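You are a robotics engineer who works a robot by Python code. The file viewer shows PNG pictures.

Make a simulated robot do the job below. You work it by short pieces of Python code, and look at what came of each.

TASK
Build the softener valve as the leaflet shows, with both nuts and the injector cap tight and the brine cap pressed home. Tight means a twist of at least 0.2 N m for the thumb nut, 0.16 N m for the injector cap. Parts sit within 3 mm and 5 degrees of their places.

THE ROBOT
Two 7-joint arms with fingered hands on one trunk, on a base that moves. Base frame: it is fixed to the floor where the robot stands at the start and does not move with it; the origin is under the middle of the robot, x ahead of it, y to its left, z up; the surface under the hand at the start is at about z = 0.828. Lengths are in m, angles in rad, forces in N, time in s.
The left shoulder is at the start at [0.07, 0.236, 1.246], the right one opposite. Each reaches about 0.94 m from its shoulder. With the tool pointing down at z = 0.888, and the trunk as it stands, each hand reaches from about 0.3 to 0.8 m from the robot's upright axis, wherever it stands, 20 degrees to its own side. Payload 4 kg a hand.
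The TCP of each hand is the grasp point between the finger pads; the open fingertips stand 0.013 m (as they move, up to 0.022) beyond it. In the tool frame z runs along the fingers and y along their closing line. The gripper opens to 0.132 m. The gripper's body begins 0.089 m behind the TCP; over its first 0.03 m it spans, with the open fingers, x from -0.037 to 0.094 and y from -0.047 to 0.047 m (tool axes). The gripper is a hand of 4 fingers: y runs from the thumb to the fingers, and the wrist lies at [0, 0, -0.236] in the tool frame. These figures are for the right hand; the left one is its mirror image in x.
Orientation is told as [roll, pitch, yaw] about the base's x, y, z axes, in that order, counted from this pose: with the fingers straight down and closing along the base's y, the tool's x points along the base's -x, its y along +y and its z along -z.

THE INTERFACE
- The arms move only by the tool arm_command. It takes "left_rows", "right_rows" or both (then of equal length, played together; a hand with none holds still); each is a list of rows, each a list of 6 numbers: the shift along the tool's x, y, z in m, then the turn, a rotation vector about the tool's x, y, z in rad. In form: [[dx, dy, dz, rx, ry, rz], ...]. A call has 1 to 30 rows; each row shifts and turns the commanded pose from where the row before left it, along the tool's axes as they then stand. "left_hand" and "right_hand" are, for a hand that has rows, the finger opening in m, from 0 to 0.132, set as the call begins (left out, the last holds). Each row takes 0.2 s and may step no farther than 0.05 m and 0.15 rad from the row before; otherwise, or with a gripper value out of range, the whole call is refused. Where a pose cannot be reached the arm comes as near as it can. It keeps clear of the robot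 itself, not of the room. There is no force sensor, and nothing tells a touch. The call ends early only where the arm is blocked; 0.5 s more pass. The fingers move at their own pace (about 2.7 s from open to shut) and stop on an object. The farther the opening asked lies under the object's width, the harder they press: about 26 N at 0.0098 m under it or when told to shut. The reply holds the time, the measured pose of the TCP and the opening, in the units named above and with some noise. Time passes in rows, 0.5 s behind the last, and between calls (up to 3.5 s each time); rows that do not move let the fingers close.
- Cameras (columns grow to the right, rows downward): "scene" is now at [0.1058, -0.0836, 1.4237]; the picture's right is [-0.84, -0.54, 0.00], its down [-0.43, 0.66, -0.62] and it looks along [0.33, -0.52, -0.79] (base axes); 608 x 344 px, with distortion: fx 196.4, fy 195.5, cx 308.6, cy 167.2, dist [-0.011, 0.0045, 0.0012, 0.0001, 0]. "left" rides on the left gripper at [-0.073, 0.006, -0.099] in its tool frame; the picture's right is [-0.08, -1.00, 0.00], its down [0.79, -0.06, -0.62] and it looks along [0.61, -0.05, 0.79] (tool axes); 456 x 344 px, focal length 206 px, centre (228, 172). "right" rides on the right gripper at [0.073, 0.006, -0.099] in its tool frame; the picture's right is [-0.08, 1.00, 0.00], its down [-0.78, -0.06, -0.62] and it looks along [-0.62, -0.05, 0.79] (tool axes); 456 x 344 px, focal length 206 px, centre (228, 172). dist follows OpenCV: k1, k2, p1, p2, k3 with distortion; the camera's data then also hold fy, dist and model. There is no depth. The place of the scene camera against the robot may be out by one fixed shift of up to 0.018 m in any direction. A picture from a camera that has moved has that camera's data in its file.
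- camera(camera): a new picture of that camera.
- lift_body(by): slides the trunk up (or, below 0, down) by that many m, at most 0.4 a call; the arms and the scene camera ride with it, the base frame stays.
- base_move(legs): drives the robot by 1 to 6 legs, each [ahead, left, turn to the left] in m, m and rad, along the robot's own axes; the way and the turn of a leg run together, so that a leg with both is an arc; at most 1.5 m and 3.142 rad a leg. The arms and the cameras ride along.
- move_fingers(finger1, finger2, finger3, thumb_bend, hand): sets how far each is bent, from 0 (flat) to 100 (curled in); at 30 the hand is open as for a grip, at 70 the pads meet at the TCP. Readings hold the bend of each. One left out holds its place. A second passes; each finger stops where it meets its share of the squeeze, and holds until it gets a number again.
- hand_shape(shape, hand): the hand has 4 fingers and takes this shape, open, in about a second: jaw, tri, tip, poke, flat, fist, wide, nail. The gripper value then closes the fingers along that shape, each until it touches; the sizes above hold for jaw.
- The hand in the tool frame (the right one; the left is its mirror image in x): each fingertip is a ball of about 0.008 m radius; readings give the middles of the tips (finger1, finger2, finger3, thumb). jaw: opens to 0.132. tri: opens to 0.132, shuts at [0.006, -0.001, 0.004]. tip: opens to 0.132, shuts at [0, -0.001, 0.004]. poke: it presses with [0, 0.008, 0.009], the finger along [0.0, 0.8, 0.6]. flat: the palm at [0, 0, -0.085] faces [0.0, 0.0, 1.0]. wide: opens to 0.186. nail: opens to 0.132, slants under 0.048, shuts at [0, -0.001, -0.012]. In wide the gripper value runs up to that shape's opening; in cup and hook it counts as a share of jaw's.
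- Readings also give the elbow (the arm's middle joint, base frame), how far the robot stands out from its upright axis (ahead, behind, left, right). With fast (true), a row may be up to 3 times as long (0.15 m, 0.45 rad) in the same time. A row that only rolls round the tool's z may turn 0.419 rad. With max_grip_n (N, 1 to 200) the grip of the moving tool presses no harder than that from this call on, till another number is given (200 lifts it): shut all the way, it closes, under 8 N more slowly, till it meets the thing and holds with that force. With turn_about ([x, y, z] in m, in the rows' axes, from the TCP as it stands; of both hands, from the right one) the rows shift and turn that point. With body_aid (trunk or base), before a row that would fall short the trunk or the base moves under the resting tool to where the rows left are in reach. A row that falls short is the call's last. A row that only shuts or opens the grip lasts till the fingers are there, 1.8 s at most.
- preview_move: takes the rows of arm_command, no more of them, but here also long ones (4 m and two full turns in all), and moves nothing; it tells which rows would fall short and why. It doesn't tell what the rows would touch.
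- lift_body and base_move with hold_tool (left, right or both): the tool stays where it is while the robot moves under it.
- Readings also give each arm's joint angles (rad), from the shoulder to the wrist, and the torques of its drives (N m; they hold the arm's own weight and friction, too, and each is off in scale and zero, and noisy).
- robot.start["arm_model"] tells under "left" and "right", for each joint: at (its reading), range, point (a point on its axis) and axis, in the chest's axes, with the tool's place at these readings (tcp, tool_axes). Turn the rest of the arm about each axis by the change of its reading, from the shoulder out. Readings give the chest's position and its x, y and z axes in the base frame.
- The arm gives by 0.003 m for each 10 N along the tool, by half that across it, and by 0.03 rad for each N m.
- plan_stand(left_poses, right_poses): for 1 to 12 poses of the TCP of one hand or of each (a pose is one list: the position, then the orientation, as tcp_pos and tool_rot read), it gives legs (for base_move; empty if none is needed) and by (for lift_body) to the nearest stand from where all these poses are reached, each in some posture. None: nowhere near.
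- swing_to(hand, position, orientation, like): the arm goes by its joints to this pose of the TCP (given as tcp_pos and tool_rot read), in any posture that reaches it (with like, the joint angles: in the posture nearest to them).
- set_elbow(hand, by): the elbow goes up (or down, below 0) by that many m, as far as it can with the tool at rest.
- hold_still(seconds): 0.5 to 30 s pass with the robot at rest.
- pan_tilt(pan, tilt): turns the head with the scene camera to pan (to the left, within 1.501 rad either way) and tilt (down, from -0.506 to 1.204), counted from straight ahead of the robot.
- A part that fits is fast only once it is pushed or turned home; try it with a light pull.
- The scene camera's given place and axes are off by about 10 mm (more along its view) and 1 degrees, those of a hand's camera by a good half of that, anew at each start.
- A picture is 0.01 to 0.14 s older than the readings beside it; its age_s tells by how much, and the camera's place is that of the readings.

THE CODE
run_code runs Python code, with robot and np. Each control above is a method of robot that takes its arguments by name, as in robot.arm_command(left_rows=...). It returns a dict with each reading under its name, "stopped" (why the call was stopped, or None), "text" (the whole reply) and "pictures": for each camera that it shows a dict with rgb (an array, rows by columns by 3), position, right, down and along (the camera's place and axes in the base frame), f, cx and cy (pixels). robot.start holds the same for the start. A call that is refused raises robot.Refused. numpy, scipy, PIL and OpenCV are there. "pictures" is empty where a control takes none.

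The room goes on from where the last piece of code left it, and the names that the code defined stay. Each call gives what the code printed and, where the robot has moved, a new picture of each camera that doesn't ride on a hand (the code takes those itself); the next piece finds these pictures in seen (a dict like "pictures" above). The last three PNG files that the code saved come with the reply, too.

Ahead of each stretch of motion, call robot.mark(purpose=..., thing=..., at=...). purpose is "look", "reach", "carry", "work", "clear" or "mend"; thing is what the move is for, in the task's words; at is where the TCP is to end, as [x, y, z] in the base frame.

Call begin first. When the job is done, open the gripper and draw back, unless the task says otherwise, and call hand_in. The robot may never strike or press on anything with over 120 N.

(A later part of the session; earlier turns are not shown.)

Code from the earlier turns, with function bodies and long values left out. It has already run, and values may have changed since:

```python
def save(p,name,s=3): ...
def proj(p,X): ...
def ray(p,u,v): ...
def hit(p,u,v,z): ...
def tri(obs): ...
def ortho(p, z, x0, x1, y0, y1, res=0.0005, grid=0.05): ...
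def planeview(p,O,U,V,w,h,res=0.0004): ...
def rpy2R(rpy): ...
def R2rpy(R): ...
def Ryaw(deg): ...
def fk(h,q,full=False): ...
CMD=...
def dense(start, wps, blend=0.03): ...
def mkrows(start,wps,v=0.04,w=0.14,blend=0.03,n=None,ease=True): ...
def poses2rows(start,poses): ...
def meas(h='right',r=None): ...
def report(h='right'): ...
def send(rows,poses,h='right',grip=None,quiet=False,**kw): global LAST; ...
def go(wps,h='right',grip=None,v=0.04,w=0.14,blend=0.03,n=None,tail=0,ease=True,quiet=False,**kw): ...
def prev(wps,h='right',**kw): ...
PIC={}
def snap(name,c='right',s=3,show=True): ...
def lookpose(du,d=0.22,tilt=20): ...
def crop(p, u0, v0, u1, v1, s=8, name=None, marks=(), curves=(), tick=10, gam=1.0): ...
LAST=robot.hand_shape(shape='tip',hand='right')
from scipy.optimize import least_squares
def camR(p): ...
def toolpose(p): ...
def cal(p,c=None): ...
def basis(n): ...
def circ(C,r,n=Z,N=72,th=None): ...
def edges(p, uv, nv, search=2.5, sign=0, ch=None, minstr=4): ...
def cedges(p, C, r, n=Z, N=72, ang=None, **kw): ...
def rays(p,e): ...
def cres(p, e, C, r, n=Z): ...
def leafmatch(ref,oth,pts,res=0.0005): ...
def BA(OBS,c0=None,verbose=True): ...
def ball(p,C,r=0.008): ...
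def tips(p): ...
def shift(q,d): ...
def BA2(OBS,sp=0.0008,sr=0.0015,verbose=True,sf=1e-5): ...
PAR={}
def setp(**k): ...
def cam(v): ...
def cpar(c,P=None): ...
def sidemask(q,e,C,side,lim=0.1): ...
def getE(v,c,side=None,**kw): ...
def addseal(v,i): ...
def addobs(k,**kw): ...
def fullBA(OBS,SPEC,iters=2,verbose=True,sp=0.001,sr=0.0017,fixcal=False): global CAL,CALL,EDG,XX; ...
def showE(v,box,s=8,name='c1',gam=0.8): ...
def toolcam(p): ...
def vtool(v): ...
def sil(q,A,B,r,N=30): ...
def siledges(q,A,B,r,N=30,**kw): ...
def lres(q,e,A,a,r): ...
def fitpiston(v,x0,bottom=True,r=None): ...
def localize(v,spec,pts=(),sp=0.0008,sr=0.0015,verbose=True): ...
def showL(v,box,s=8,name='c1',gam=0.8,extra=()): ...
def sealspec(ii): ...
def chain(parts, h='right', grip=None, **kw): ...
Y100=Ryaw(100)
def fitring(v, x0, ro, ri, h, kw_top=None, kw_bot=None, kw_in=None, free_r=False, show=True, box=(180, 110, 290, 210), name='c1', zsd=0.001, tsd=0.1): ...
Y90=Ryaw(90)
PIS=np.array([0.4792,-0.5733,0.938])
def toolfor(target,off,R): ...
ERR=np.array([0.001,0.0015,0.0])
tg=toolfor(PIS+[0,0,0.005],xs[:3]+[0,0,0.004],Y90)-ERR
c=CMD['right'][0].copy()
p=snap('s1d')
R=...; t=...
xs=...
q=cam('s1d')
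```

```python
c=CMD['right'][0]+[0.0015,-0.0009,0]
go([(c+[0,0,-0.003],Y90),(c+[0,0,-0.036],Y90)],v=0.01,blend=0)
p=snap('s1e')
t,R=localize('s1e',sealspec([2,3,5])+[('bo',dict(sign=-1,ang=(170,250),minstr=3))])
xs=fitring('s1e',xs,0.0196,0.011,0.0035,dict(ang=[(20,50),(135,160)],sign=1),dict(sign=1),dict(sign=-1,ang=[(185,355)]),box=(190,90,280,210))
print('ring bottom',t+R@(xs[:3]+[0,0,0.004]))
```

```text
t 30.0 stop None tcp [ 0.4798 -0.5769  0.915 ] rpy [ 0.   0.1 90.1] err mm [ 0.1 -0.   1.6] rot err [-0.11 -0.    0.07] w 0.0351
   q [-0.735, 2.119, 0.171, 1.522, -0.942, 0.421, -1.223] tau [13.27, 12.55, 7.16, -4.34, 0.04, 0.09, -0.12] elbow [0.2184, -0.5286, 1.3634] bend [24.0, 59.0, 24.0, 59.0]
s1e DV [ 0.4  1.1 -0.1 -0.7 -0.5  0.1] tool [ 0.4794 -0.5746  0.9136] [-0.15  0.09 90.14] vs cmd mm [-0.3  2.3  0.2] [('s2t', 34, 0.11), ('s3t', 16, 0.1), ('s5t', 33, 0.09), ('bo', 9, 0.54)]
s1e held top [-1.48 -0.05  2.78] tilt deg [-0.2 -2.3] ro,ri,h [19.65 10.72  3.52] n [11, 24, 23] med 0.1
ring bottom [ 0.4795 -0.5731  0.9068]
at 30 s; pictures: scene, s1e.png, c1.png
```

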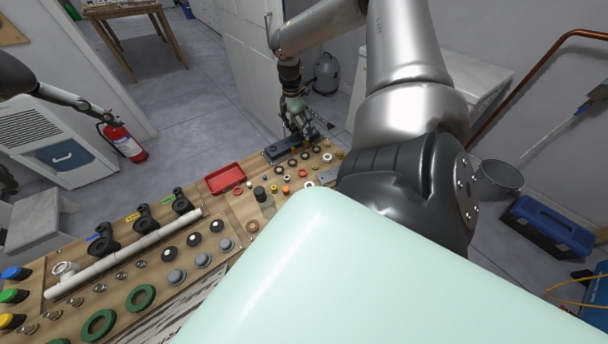

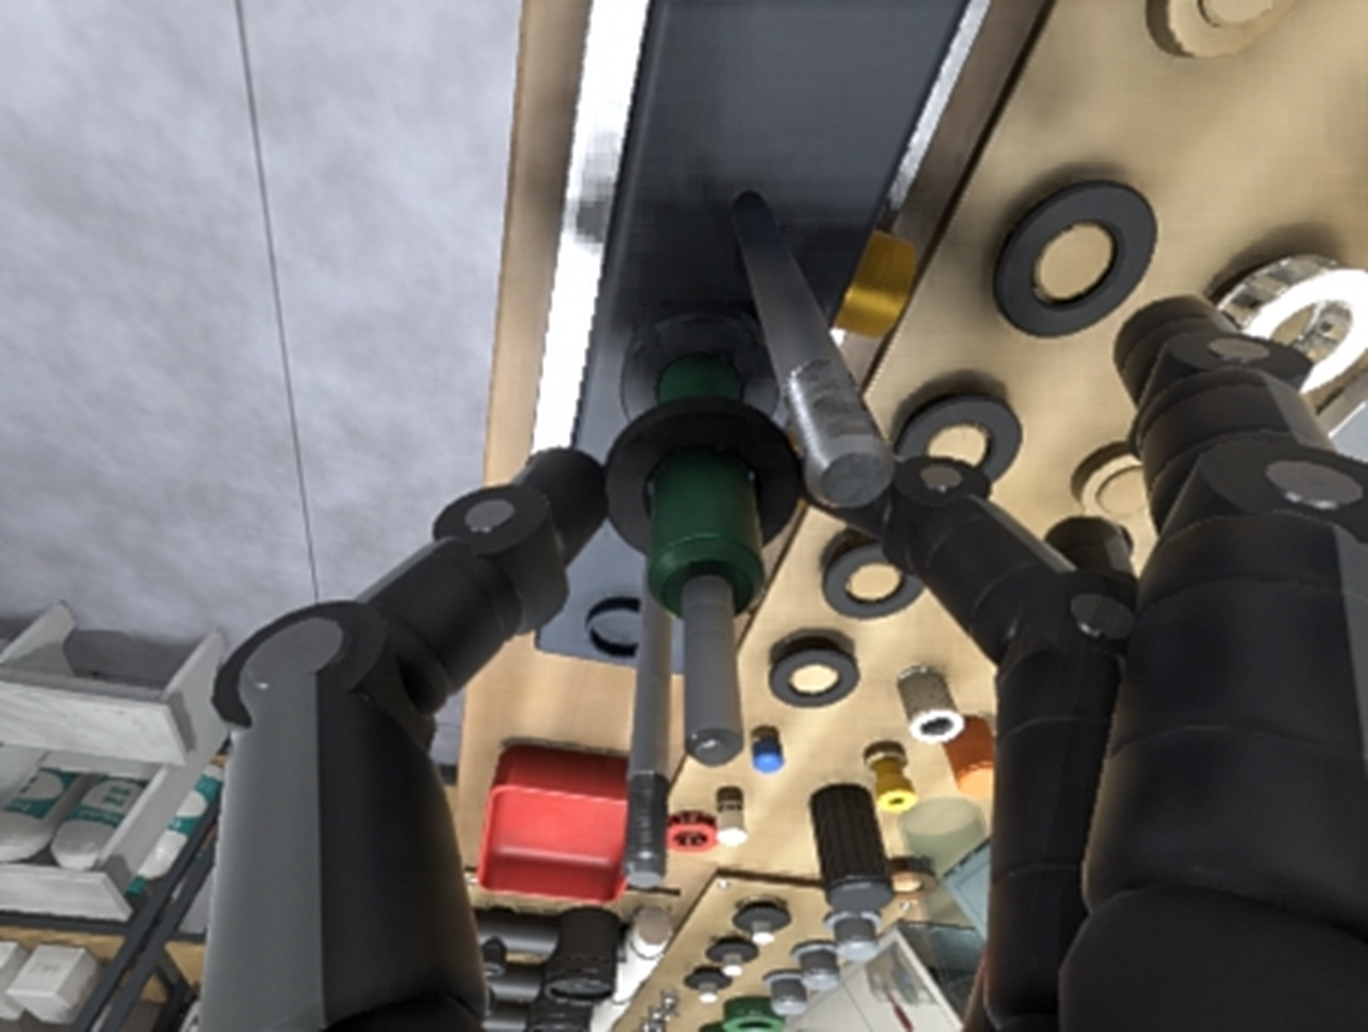

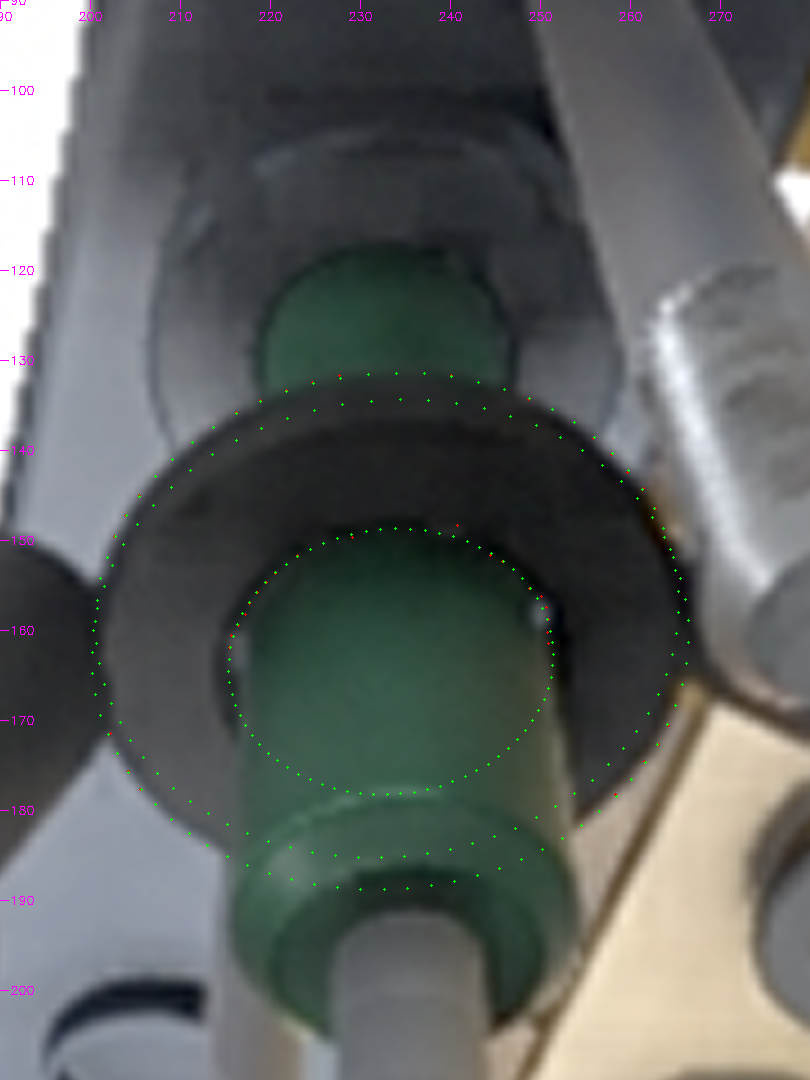

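```python
c=CMD['right'][0]+[-0.0003,0,0]
go([(np.r_[c[:2],0.886],Y90)],v=0.012)
p=snap('s1f',show=False)
robot.mark(purpose='clear',thing='seal 1',at=[float(c[0]),float(c[1]),0.99])
chain([('wait',1),([(np.r_[c[:2],0.99],Y90)],dict(v=0.035))],grip=0.051)
p=snap('s1g',show=False)
save(PIC['s1f'],'c1.png');crop(p,170,30,330,200,6,'c2',gam=0.7)
```

```text
t 31.3 stop None tcp [ 0.48   -0.5746  0.8867] rpy [ 0.   0.1 90.1] err mm [0.6 2.3 0.7] rot err [-0.11 -0.    0.07] w 0.0351
   q [-0.815, 2.117, 0.19, 1.51, -0.885, 0.398, -1.204] tau [14.51, 10.48, 6.2, -3.85, -0.01, 0.07, -0.04] elbow [0.2276, -0.5299, 1.3505] bend [23.0, 59.0, 23.0, 59.0]
t 33.9 stop None tcp [ 0.4802 -0.5763  0.9903] rpy [-0.1  0.1 90.1] err mm [0.8 0.6 0.3] rot err [-0.11 -0.11  0.07] w 0.0497
   q [-0.555, 2.159, 0.141, 1.527, -1.087, 0.506, -1.274] tau [12.93, 14.04, 7.25, -4.79, -0.05, 0.07, -0.12] elbow [0.2, -0.524, 1.3937] bend [1.0, 55.0, 1.0, 55.0]
at 34 s; pictures: scene, c1.png, c2.png
```

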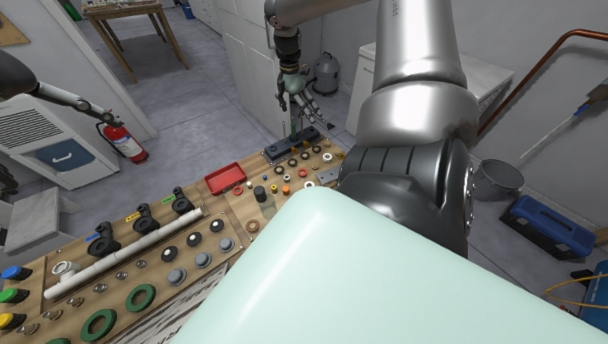

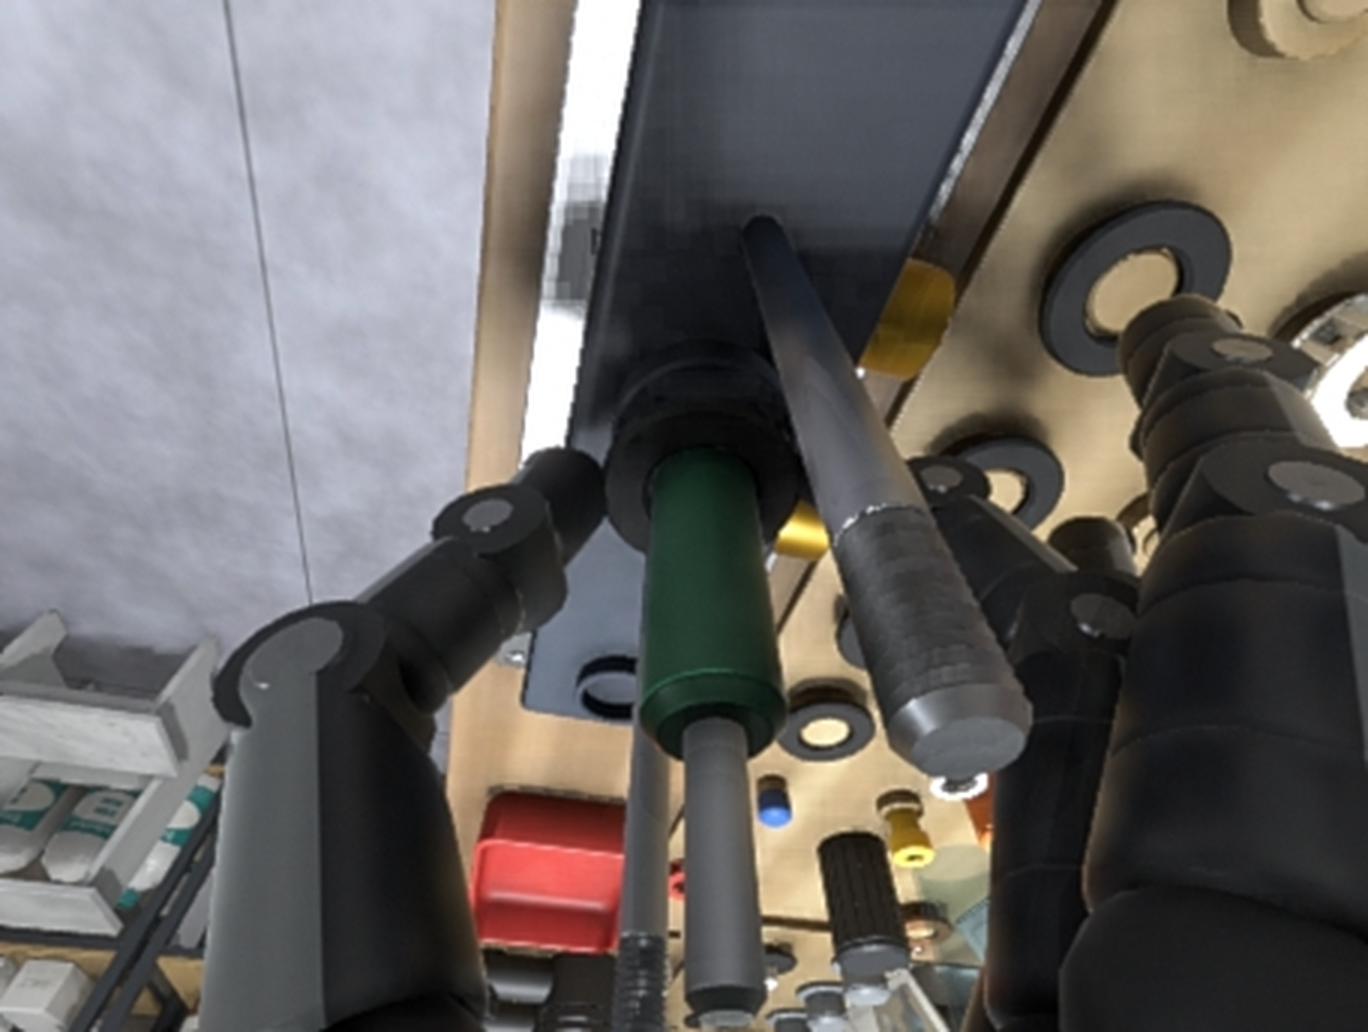

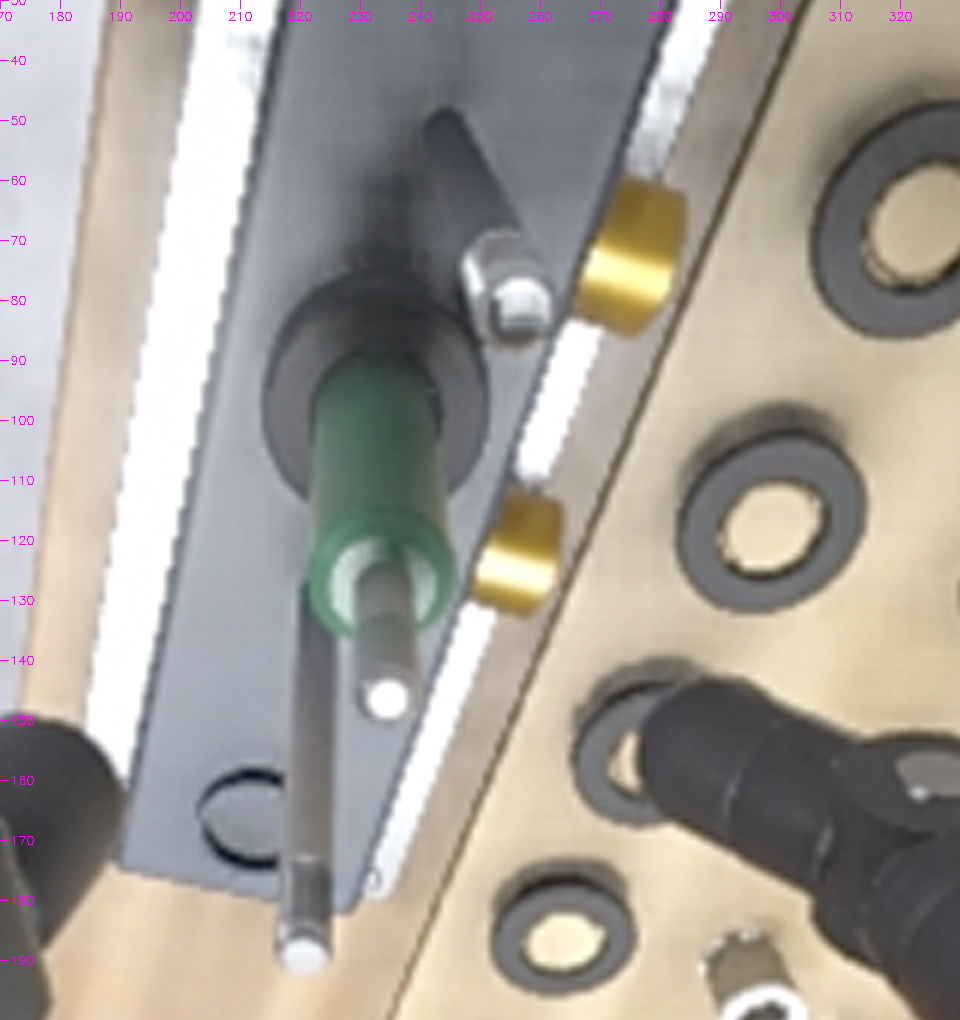

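```python
t,R=localize('s1g',sealspec([2,3,5])+[('wAo',dict(side='far',sign=-1)),('wAi',dict(sign=1)),('nAi',dict(sign=1))])
q=cam('s1g')
crop(PIC['s1g'],195,55,275,160,9,'c2',gam=0.7,curves=[proj(q,circ(np.r_[PIS[:2],0.870],0.0195)),proj(q,circ(np.r_[PIS[:2],0.965],0.003))])
wA=np.array([PAR['wAx'],PAR['wAy'],0.8475])
robot.mark(purpose='reach',thing='white spacer 1',at=[float(v) for v in wA])
ERR=np.array([0.001,0.0023,-0.0005])
go([(np.array([0.40,-0.572,0.985]),Y90),(wA-ERR+[0,0,0.07],Y90),(wA-ERR+[0,0,0.022],Y90)])
p=snap('w1a')
t,R=localize('w1a',sealspec([2,3,4])+[('wAo',dict(side='far',sign=-1)),('wAi',dict(sign=1))]);print((t-wA)*1e3)
showL('w1a',(140,70,320,260),6)
```

```text
s1g DV [ 0.3  0.8 -0.   1.5 -0.7  0.4] tool [ 0.4809 -0.575   0.9894] [-0.11  0.   90.03] vs cmd mm [ 1.5  1.8 -0.6] [('s2t', 34, 0.11), ('s3t', 34, 0.11), ('s5t', 33, 0.11), ('wAo', 33, 0.17), ('wAi', 72, 0.19), ('nAi', 72, 0.4)]
t 35.7 stop None tcp [ 0.3138 -0.5722  0.8718] rpy [-0.1  0.1 90.1] err mm [-0.9 -2.1  1.8] rot err [-0.11 -0.11  0.07] w 0.0498
   q [0.162, 1.923, -0.73, 1.958, -0.934, 0.124, -1.302] tau [6.16, 17.73, 7.05, -1.72, -0.06, -0.1, -0.1] elbow [0.0763, -0.5702, 1.3498] bend [1.0, 55.0, 1.0, 55.0]
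w1a DV [ 1.4  0.8 -1.4  0.7  1.3 -3.4] tool [ 0.3158 -0.5712  0.8704] [-0.1   0.09 89.99] vs cmd mm [ 1.2 -1.1  0.4] [('s2t', 34, 0.11), ('s3t', 10, 0.09), ('s4t', 8, 0.27), ('wAo', 34, 0.32), ('wAi', 72, 0.37)]
[ 0.1634 -3.3991 22.8502]
at 36 s; pictures: scene, c2.png, w1a.png, c1.png
```

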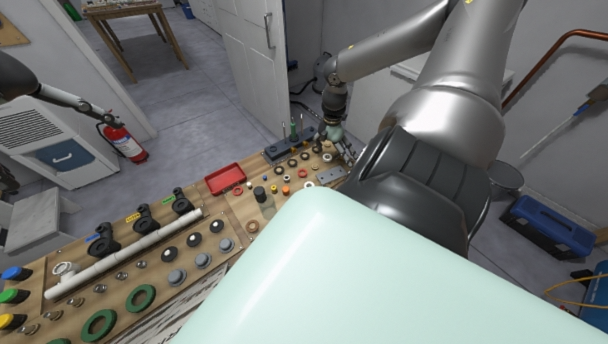

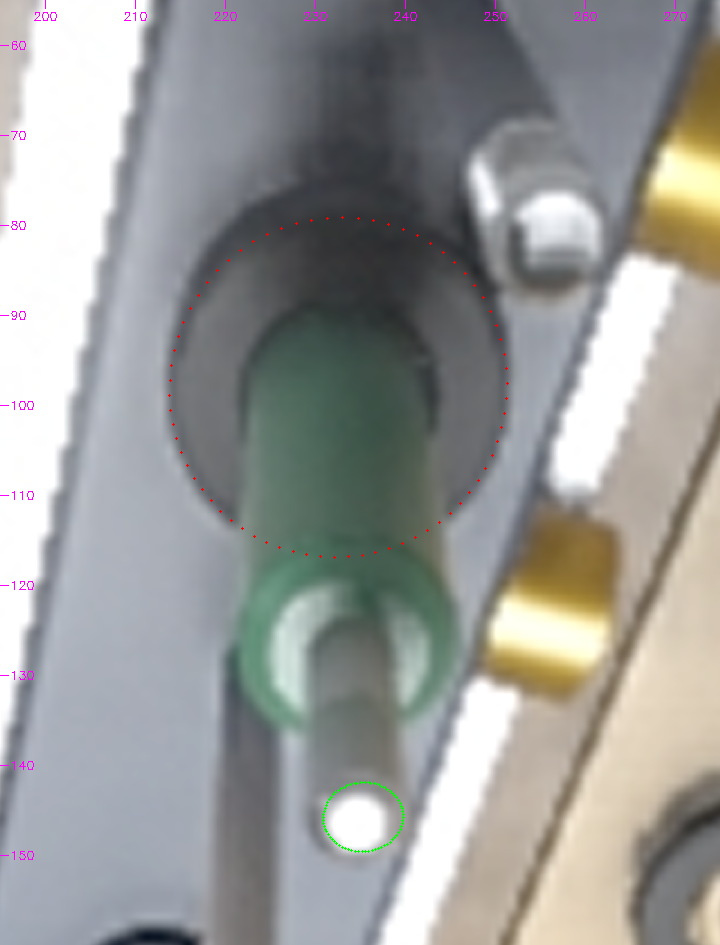

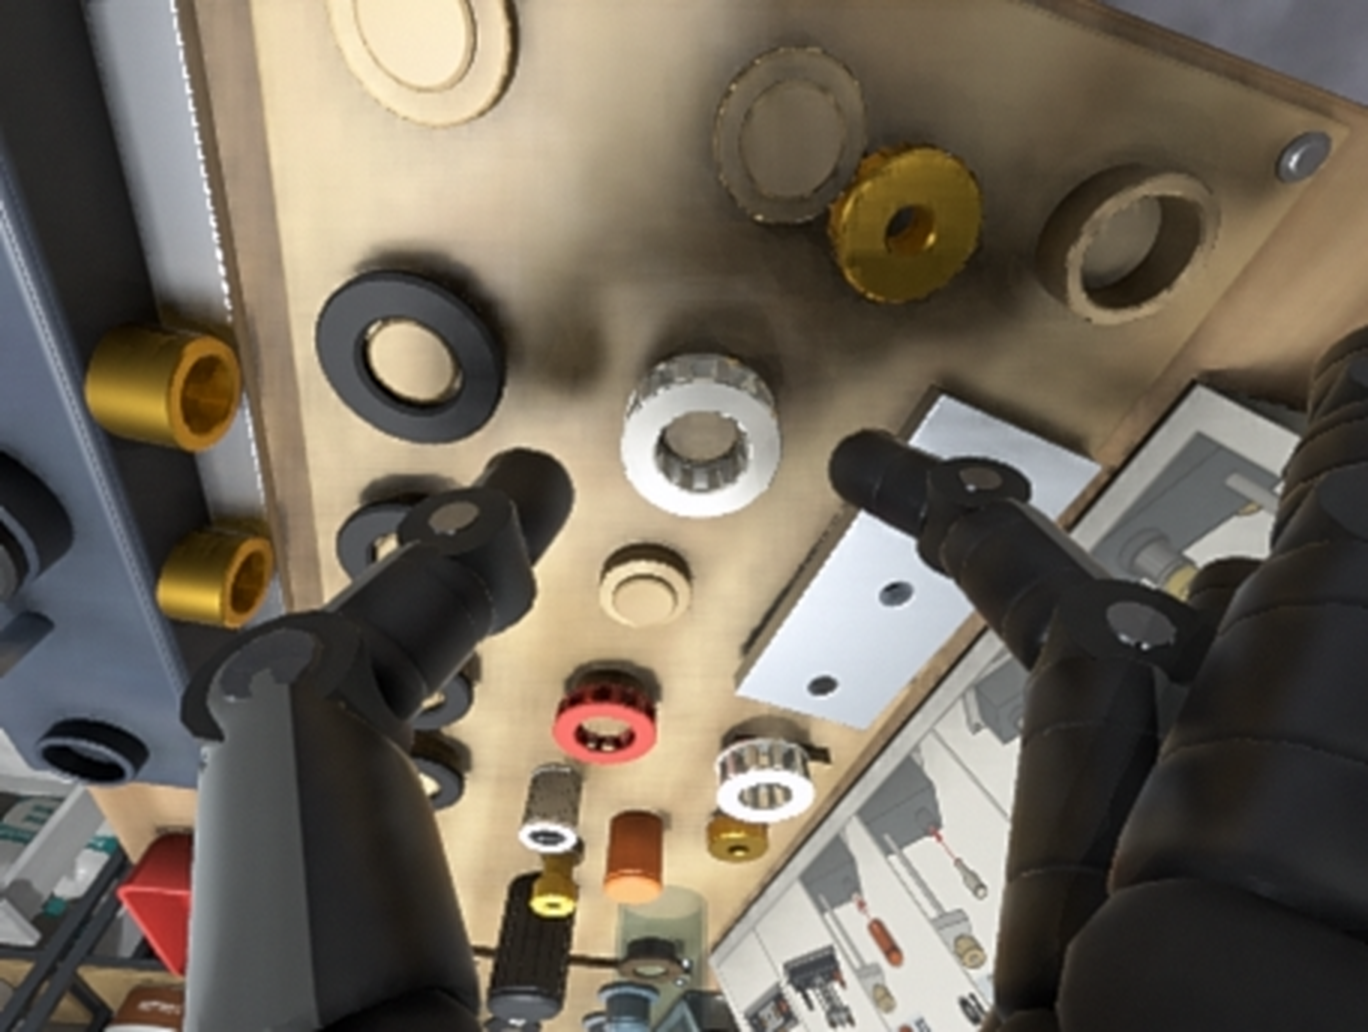

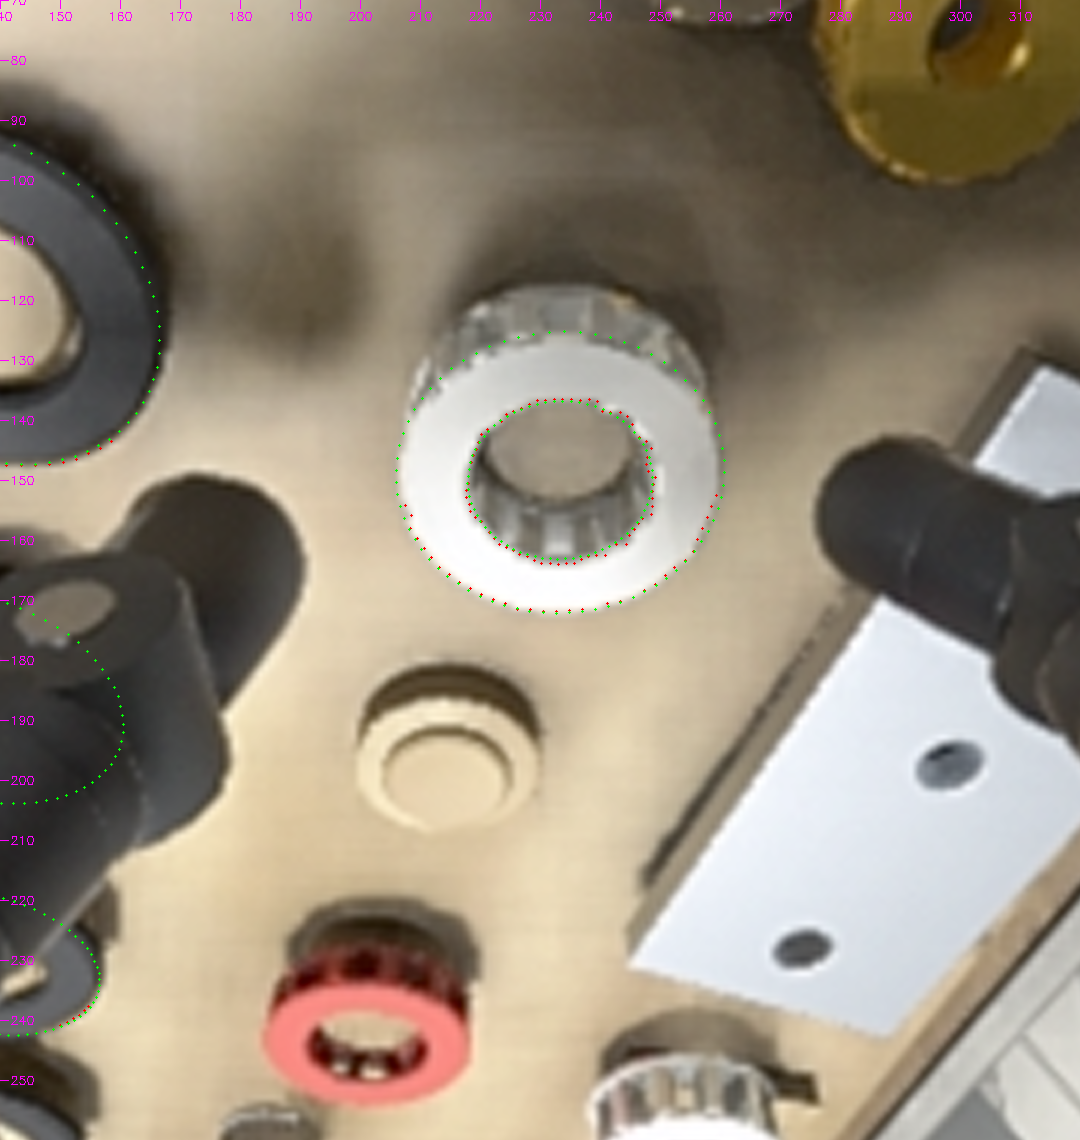

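```python
go([(CMD['right'][0]+(wA-t),Y90)],v=0.012)
p=snap('w1b',show=False)
t,R=localize('w1b',sealspec([2])+[('wAo',dict(side='far',sign=-1)),('wAi',dict(sign=1)),('nAi',dict(sign=1)),('nAo',dict(side='far'))]);d=t-wA;print(d*1e3)
showL('w1b',(140,70,320,260),5)
if np.abs(d).max()<0.0025:
    c=CMD['right'][0].copy()
    robot.mark(purpose='carry',thing='white spacer 1',at=[0.479,-0.5733,0.886])
    chain([('wait',2),([(c+[0,0,0.025],Y90)],dict(v=0.012))],grip=0.026,max_grip_n=8)
    p=snap('w1c',show=False);print(LAST['right_fingertips'])
    xw=fitring('w1c',[0,0,-0.0017,0,0],0.0183,0.0105,0.014,dict(sign=-1),dict(),dict(sign=1,ang=(0,360)),free_r=True,name='c2',box=(180,100,290,210))
```

```text
t 36.5 stop None tcp [ 0.3152 -0.5674  0.85  ] rpy [ 0.   0.  90.1] err mm [ 0.7 -0.7  2.9] rot err [0.   0.   0.07] w 0.0498
   q [0.134, 1.868, -0.724, 1.939, -0.927, 0.079, -1.306] tau [5.86, 17.82, 7.31, -1.11, -0.1, -0.09, -0.12] elbow [0.0812, -0.5742, 1.3335] bend [1.0, 55.0, 1.0, 55.0]
w1b DV [-0.8  0.8  2.   0.3  0.8 -0.5] tool [ 0.316  -0.5659  0.85  ] [-0.01 -0.03 90.08] vs cmd mm [1.5 0.7 2.8] [('s2t', 34, 0.14), ('wAo', 32, 0.38), ('wAi', 68, 0.53), ('nAi', 63, 0.41), ('nAo', 32, 0.44)]
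[0.3355 1.8104 2.4525]
t 39.0 stop None tcp [ 0.3155 -0.5656  0.8745] rpy [-0.1  0.1 90.1] err mm [1.  1.1 2.4] rot err [-0.11 -0.11  0.07] w 0.0324
   q [0.164, 1.923, -0.719, 1.976, -0.941, 0.117, -1.283] tau [5.57, 16.82, 7.38, -2.16, -0.05, 0.07, -0.14] elbow [0.0776, -0.5695, 1.3493] bend [25.0, 61.0, 25.0, 60.0]
[[0.0222, 0.0787, 0.0032], [0.0003, 0.0224, 0.0052], [-0.0232, 0.0793, 0.0034], [-0.0005, -0.0251, 0.0034]]
w1c held top [ 1.7  -0.55 -1.56] tilt deg [-0.7 -2.1] ro,ri,h [17.34 10.26 14.62] n [27, 22, 62] med 0.45
at 39 s; pictures: scene, c1.png, c2.png
```

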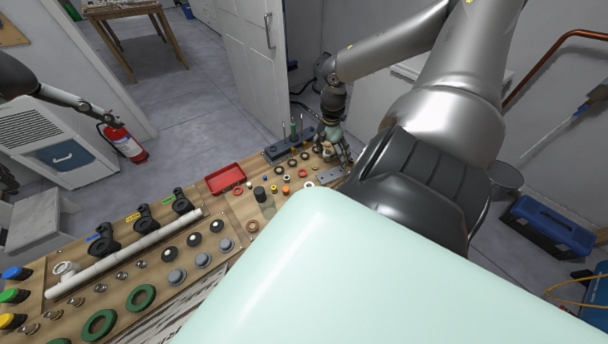

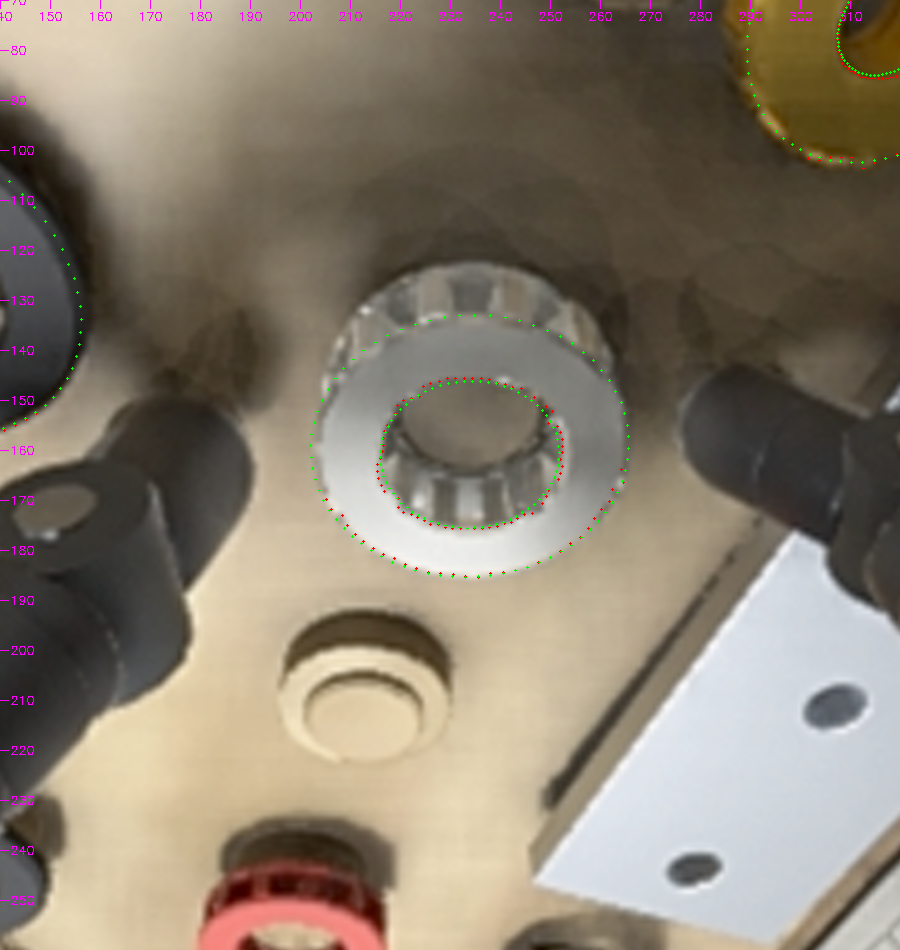

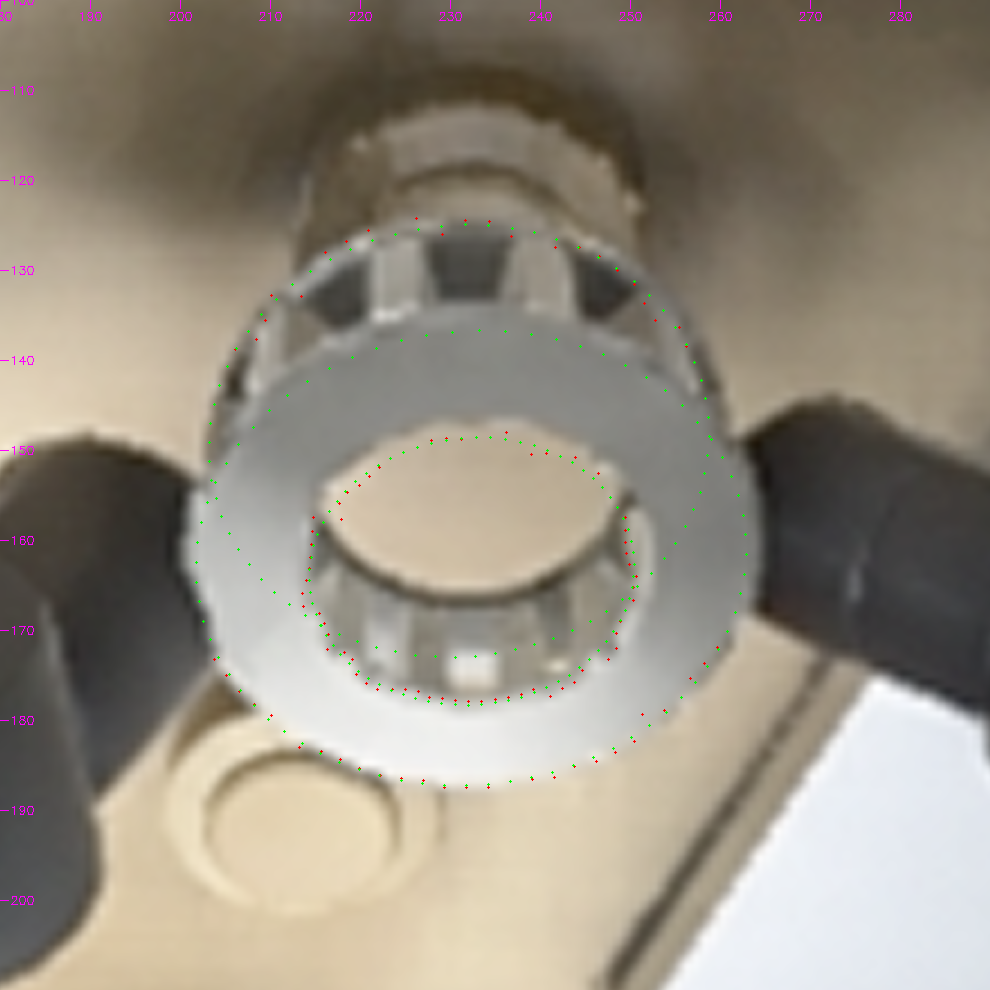

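```python
def fitring(v,x0,ro,ri,h,kw_top=None,kw_bot=None,kw_in=None,free_r=False,show=True,box=(180,100,290,210),name='c1',zsd=0.001,tsd=0.1,kw_inb=None,s0=3):
    q=toolcam(PIC[v]);x=np.r_[x0[:5],ro,ri,h];xi=x.copy()
    def un(x):
        a=np.array([x[3],x[4],1.]);a/=np.linalg.norm(a);return x[:3],a,x[5],x[6],x[7]
    no=np.zeros((0,2))
    for it in range(4):
        T,a,Ro,Ri,H=un(x);s=[s0,min(2,s0),1.3,1.3][it]
        E=[cedges(q,T,Ro,a,search=s,**{'ang':(25,155),**(kw_top or {})}) if kw_top is not False else no,
           cedges(q,T+a*H,Ro,a,search=s,**{'ang':(205,335),**(kw_bot or {})}) if kw_bot is not False else no,
           cedges(q,T,Ri,a,search=s,**{'ang':(185,355),**(kw_in or {})}) if kw_in is not False else no,
           cedges(q,T+a*H,Ri,a,search=s,**{'ang':(30,150),**kw_inb}) if kw_inb is not None else no]
        def f(x):
            T,a,Ro,Ri,H=un(x);sd=0.001 if free_r else 0.00015
            return np.concatenate([cres(q,E[0],T,Ro,a),cres(q,E[1],T+a*H,Ro,a),cres(q,E[2],T,Ri,a),cres(q,E[3],T+a*H,Ri,a),[(x[2]-xi[2])/zsd*.3,x[3]/tsd*.3,x[4]/tsd*.3],(x[5:]-xi[5:])/sd*0.5])
        r=least_squares(f,x,loss='soft_l1',f_scale=0.3,x_scale=0.001);x=r.x
    T,a,Ro,Ri,H=un(x);print(v,'held top',np.round(T*1e3,2),'tilt deg',np.round(np.degrees(a[:2]),1),'ro,ri,h',np.round(x[5:]*1e3,2),'n',[len(e) for e in E],'med',round(float(np.median(np.abs(r.fun))),2))
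    if show: crop(PIC[v],*box,9,name,gam=0.7,curves=[np.concatenate(E),np.concatenate([proj(q,circ(T,Ro,a)),proj(q,circ(T,Ri,a)),proj(q,circ(T+a*H,Ro,a))])])
    return x
xw=fitring('w1c',[0.0008,-0.0006,0.0005,0,0],0.0181,0.0108,0.014,dict(ang=(0,180)),dict(ang=(230,310)),dict(sign=-1,ang=(200,330)),kw_inb=dict(sign=-1),free_r=True,name='c2',s0=2)
def bottom(x,h=None):
    a=np.array([x[3],x[4],1.]);return x[:3]+a/np.linalg.norm(a)*(x[7] if h is None else h)
ERRV=np.array([-0.0003,0.0023,-0.0005])
def carry_ring(x,R=None,via=None,dz=0.004):
    R=Y90 if R is None else R
    b=bottom(x);tg=toolfor(PIS+[0,0,dz],b,R)-ERRV;zc=0.9655+0.015+b[2];c=CMD['right'][0].copy()
    v1=via if via is not None else c[:2]+(tg[:2]-c[:2])*0.3
    go([(np.r_[v1,zc-0.006],R),(np.r_[tg[:2],zc+0.002],R),(tg,R)],blend=0.018,v=0.035)
carry_ring(xw,via=[0.385,-0.572])
p=snap('w1d',show=False)
t,R=localize('w1d',sealspec([2,3,5])+[('nAi',dict(sign=1))])
xw=fitring('w1d',xw,*xw[5:],dict(ang=[(0,65),(115,180)]),dict(ang=(230,310)),dict(ang=(190,350)),box=(190,90,280,210),s0=2)
print('ring bottom',t+R@bottom(xw),(t+R@bottom(xw)-PIS)*1e3)
```

```text
w1c held top [ 0.59 -0.32  0.4 ] tilt deg [-0.9 -1. ] ro,ri,h [18.1  11.27 13.95] n [38, 15, 25, 27] med 0.18
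t 41.3 stop None tcp [ 0.4781 -0.5746  0.9573] rpy [ 0.   0.1 90.1] err mm [-0.8  0.6  0.5] rot err [-0.11 -0.    0.07] w 0.0325
   q [-0.616, 2.149, 0.126, 1.545, -1.004, 0.471, -1.234] tau [13.88, 13.09, 6.68, -3.9, -0.03, -0.07, -0.08] elbow [0.2079, -0.5241, 1.3852] bend [27.0, 61.0, 27.0, 60.0]
w1d DV [ 0.9  0.3 -1.5  0.3 -0.8  0.3] tool [ 0.4791 -0.574   0.9561] [ 0.    0.05 90.12] vs cmd mm [ 0.2  1.2 -0.8] [('s2t', 34, 0.11), ('s3t', 33, 0.1), ('s5t', 33, 0.1)]
w1d held top [ 1.26 -0.45  0.25] tilt deg [-1.9 -1.1] ro,ri,h [18.14 10.82 13.98] n [25, 11, 30, 0] med 0.2
ring bottom [ 0.4798 -0.5748  0.9419] [ 0.631  -1.5321  3.8567]
at 41 s; pictures: scene, c2.png, c1.png
```

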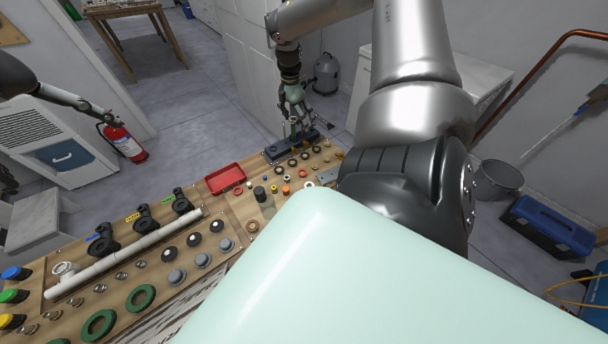

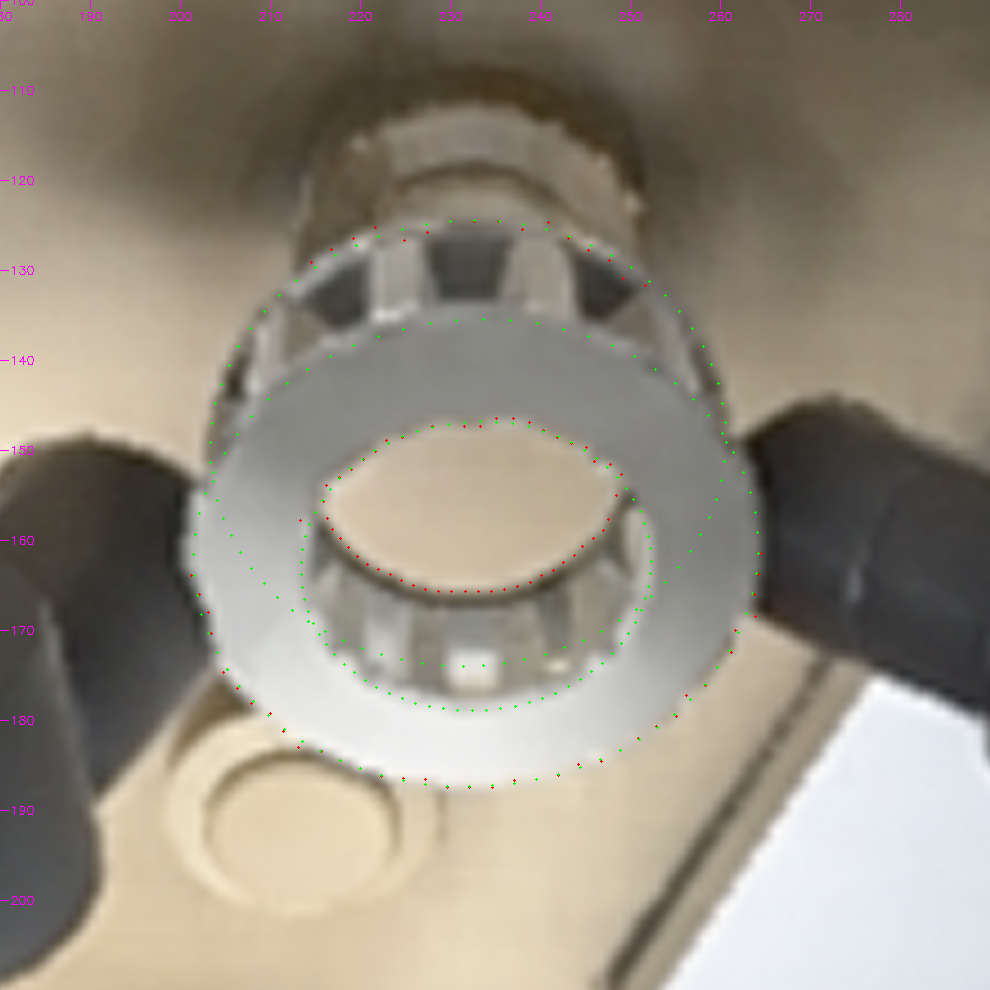

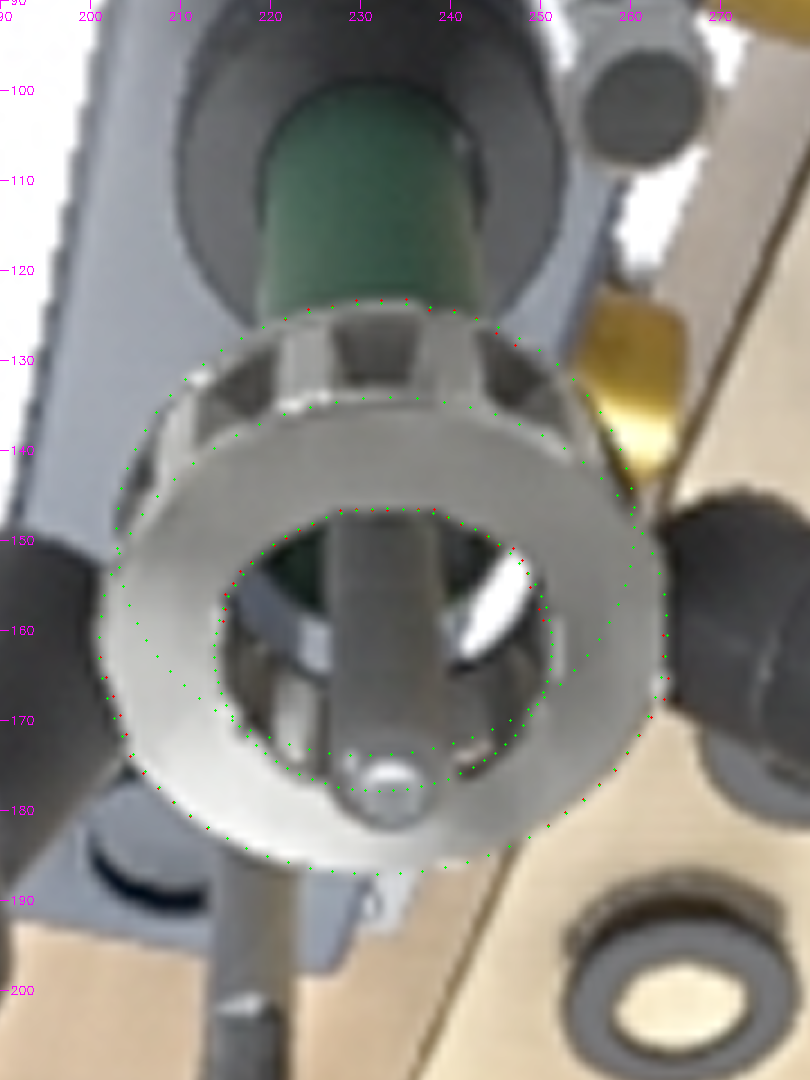

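```python
c=CMD['right'][0]+[-0.0006,0.0010,0]
go([(c+[0,0,-0.003],Y90),(c+[0,0,-0.0712],Y90)],v=0.012,blend=0)
p=snap('w1e',show=False)
xw2=fitring('w1e',xw,*xw[5:],dict(ang=[(0,55),(125,180)]),dict(ang=(230,310)),dict(ang=(190,350)),box=(180,90,290,210),s0=2)
```

```text
t 43.1 stop None tcp [ 0.4788 -0.5736  0.8868] rpy [-0.1  0.1 90.1] err mm [0.5 0.6 1.2] rot err [-0.11 -0.11  0.07] w 0.0324
   q [-0.808, 2.128, 0.168, 1.522, -0.862, 0.4, -1.187] tau [14.46, 10.92, 6.26, -3.99, -0.08, -0.17, -0.13] elbow [0.2242, -0.5279, 1.3533] bend [27.0, 61.0, 27.0, 60.0]
w1e held top [ 1.85 -0.06 -0.61] tilt deg [-2.4 -1.3] ro,ri,h [18.11 11.03 13.99] n [21, 16, 31, 0] med 0.19
at 43 s; pictures: scene, c1.png
```

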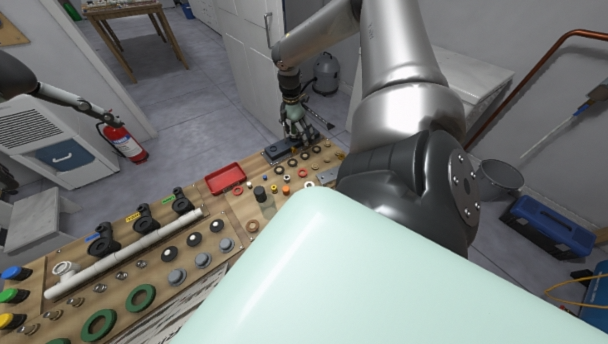

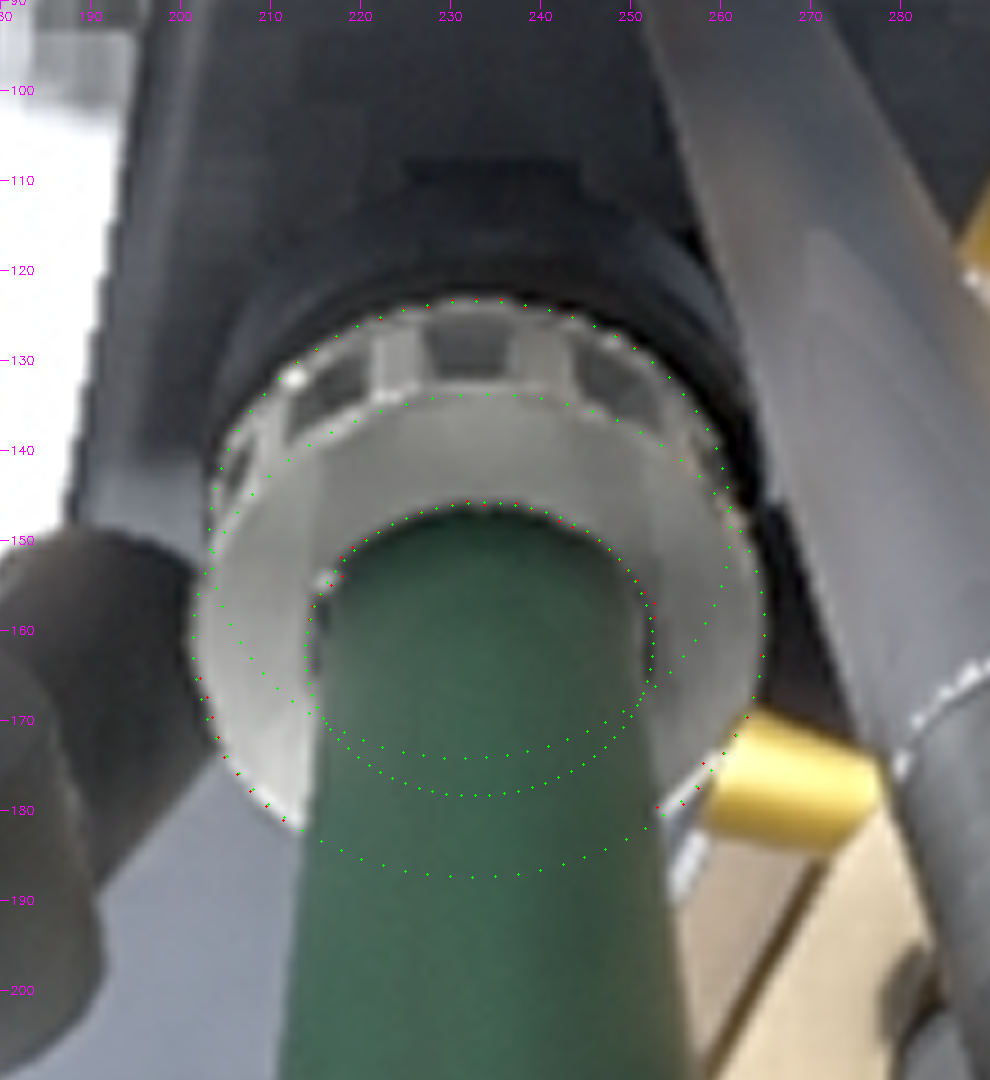

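```python
def release(thing,grip=0.051,z=0.99,R=None):
    c=CMD['right'][0].copy();R=CMD['right'][1] if R is None else R
    robot.mark(purpose='clear',thing=thing,at=[float(c[0]),float(c[1]),z])
    return chain([('wait',1),([(np.r_[c[:2],z],R)],dict(v=0.035))],grip=grip)
release('white spacer 1')
p=snap('w1g',show=False)
t,R=localize('w1g',sealspec([2,3,5])+[('nAi',dict(sign=1))]);q=cam('w1g')
crop(p,195,55,275,160,9,'c2',gam=0.7,curves=[proj(q,circ(np.r_[PIS[:2],0.884],0.0181)),proj(q,circ(np.r_[PIS[:2],0.965],0.003))])
qt=toolcam(p)
def hitx(q,u,v,x): d=ray(q,u,v);return q['position']+d*(x-q['position'][0])/d[0]
print('thumb knuckles',hitx(qt,150.5,172.6,0.0105),hitx(qt,93,221,0.0125),'finger',hitx(qt,326,160,0.009),hitx(qt,380,208,0.011))
for a,b in[((67.5,129),(96+0*1,0)),]: pass
print('port1 end',tri([(cam('w1a'),68,129),(cam('p1'),48,82.6)]),'port2 end',tri([(cam('w1a'),82,192),(cam('p1'),51.2,128)]))
```

```text
t 45.6 stop None tcp [ 0.4765 -0.5761  0.9897] rpy [-0.1  0.1 90.1] err mm [-1.8 -1.9 -0.3] rot err [-0.11 -0.11  0.07] w 0.0516
   q [-0.539, 2.168, 0.11, 1.546, -1.063, 0.511, -1.258] tau [12.93, 14.57, 7.41, -4.85, 0.01, 0.07, -0.1] elbow [0.1988, -0.5199, 1.4002] bend [5.0, 55.0, 5.0, 54.0]
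w1g DV [-0.2  0.3  0.6  2.9 -0.2  0.6] tool [ 0.4781 -0.5741  0.9903] [-0.1   0.01 90.04] vs cmd mm [-0.2  0.1  0.3] [('s2t', 34, 0.1), ('s3t', 33, 0.1), ('s5t', 33, 0.1), ('nAi', 72, 0.4)]
thumb knuckles [ 0.0105 -0.0409 -0.0164] [ 0.0125 -0.0531 -0.0471] finger [ 0.009   0.0458 -0.0133] [ 0.011   0.0517 -0.047 ]
port1 end (array([ 0.4309, -0.5853,  0.834 ]), [array([-0.1, -0. ]), array([0.1, 0. ])]) port2 end (array([ 0.4495, -0.5279,  0.8361]), [array([ 0., -0.]), array([-0., -0.])])
at 46 s; pictures: scene, c2.png
```

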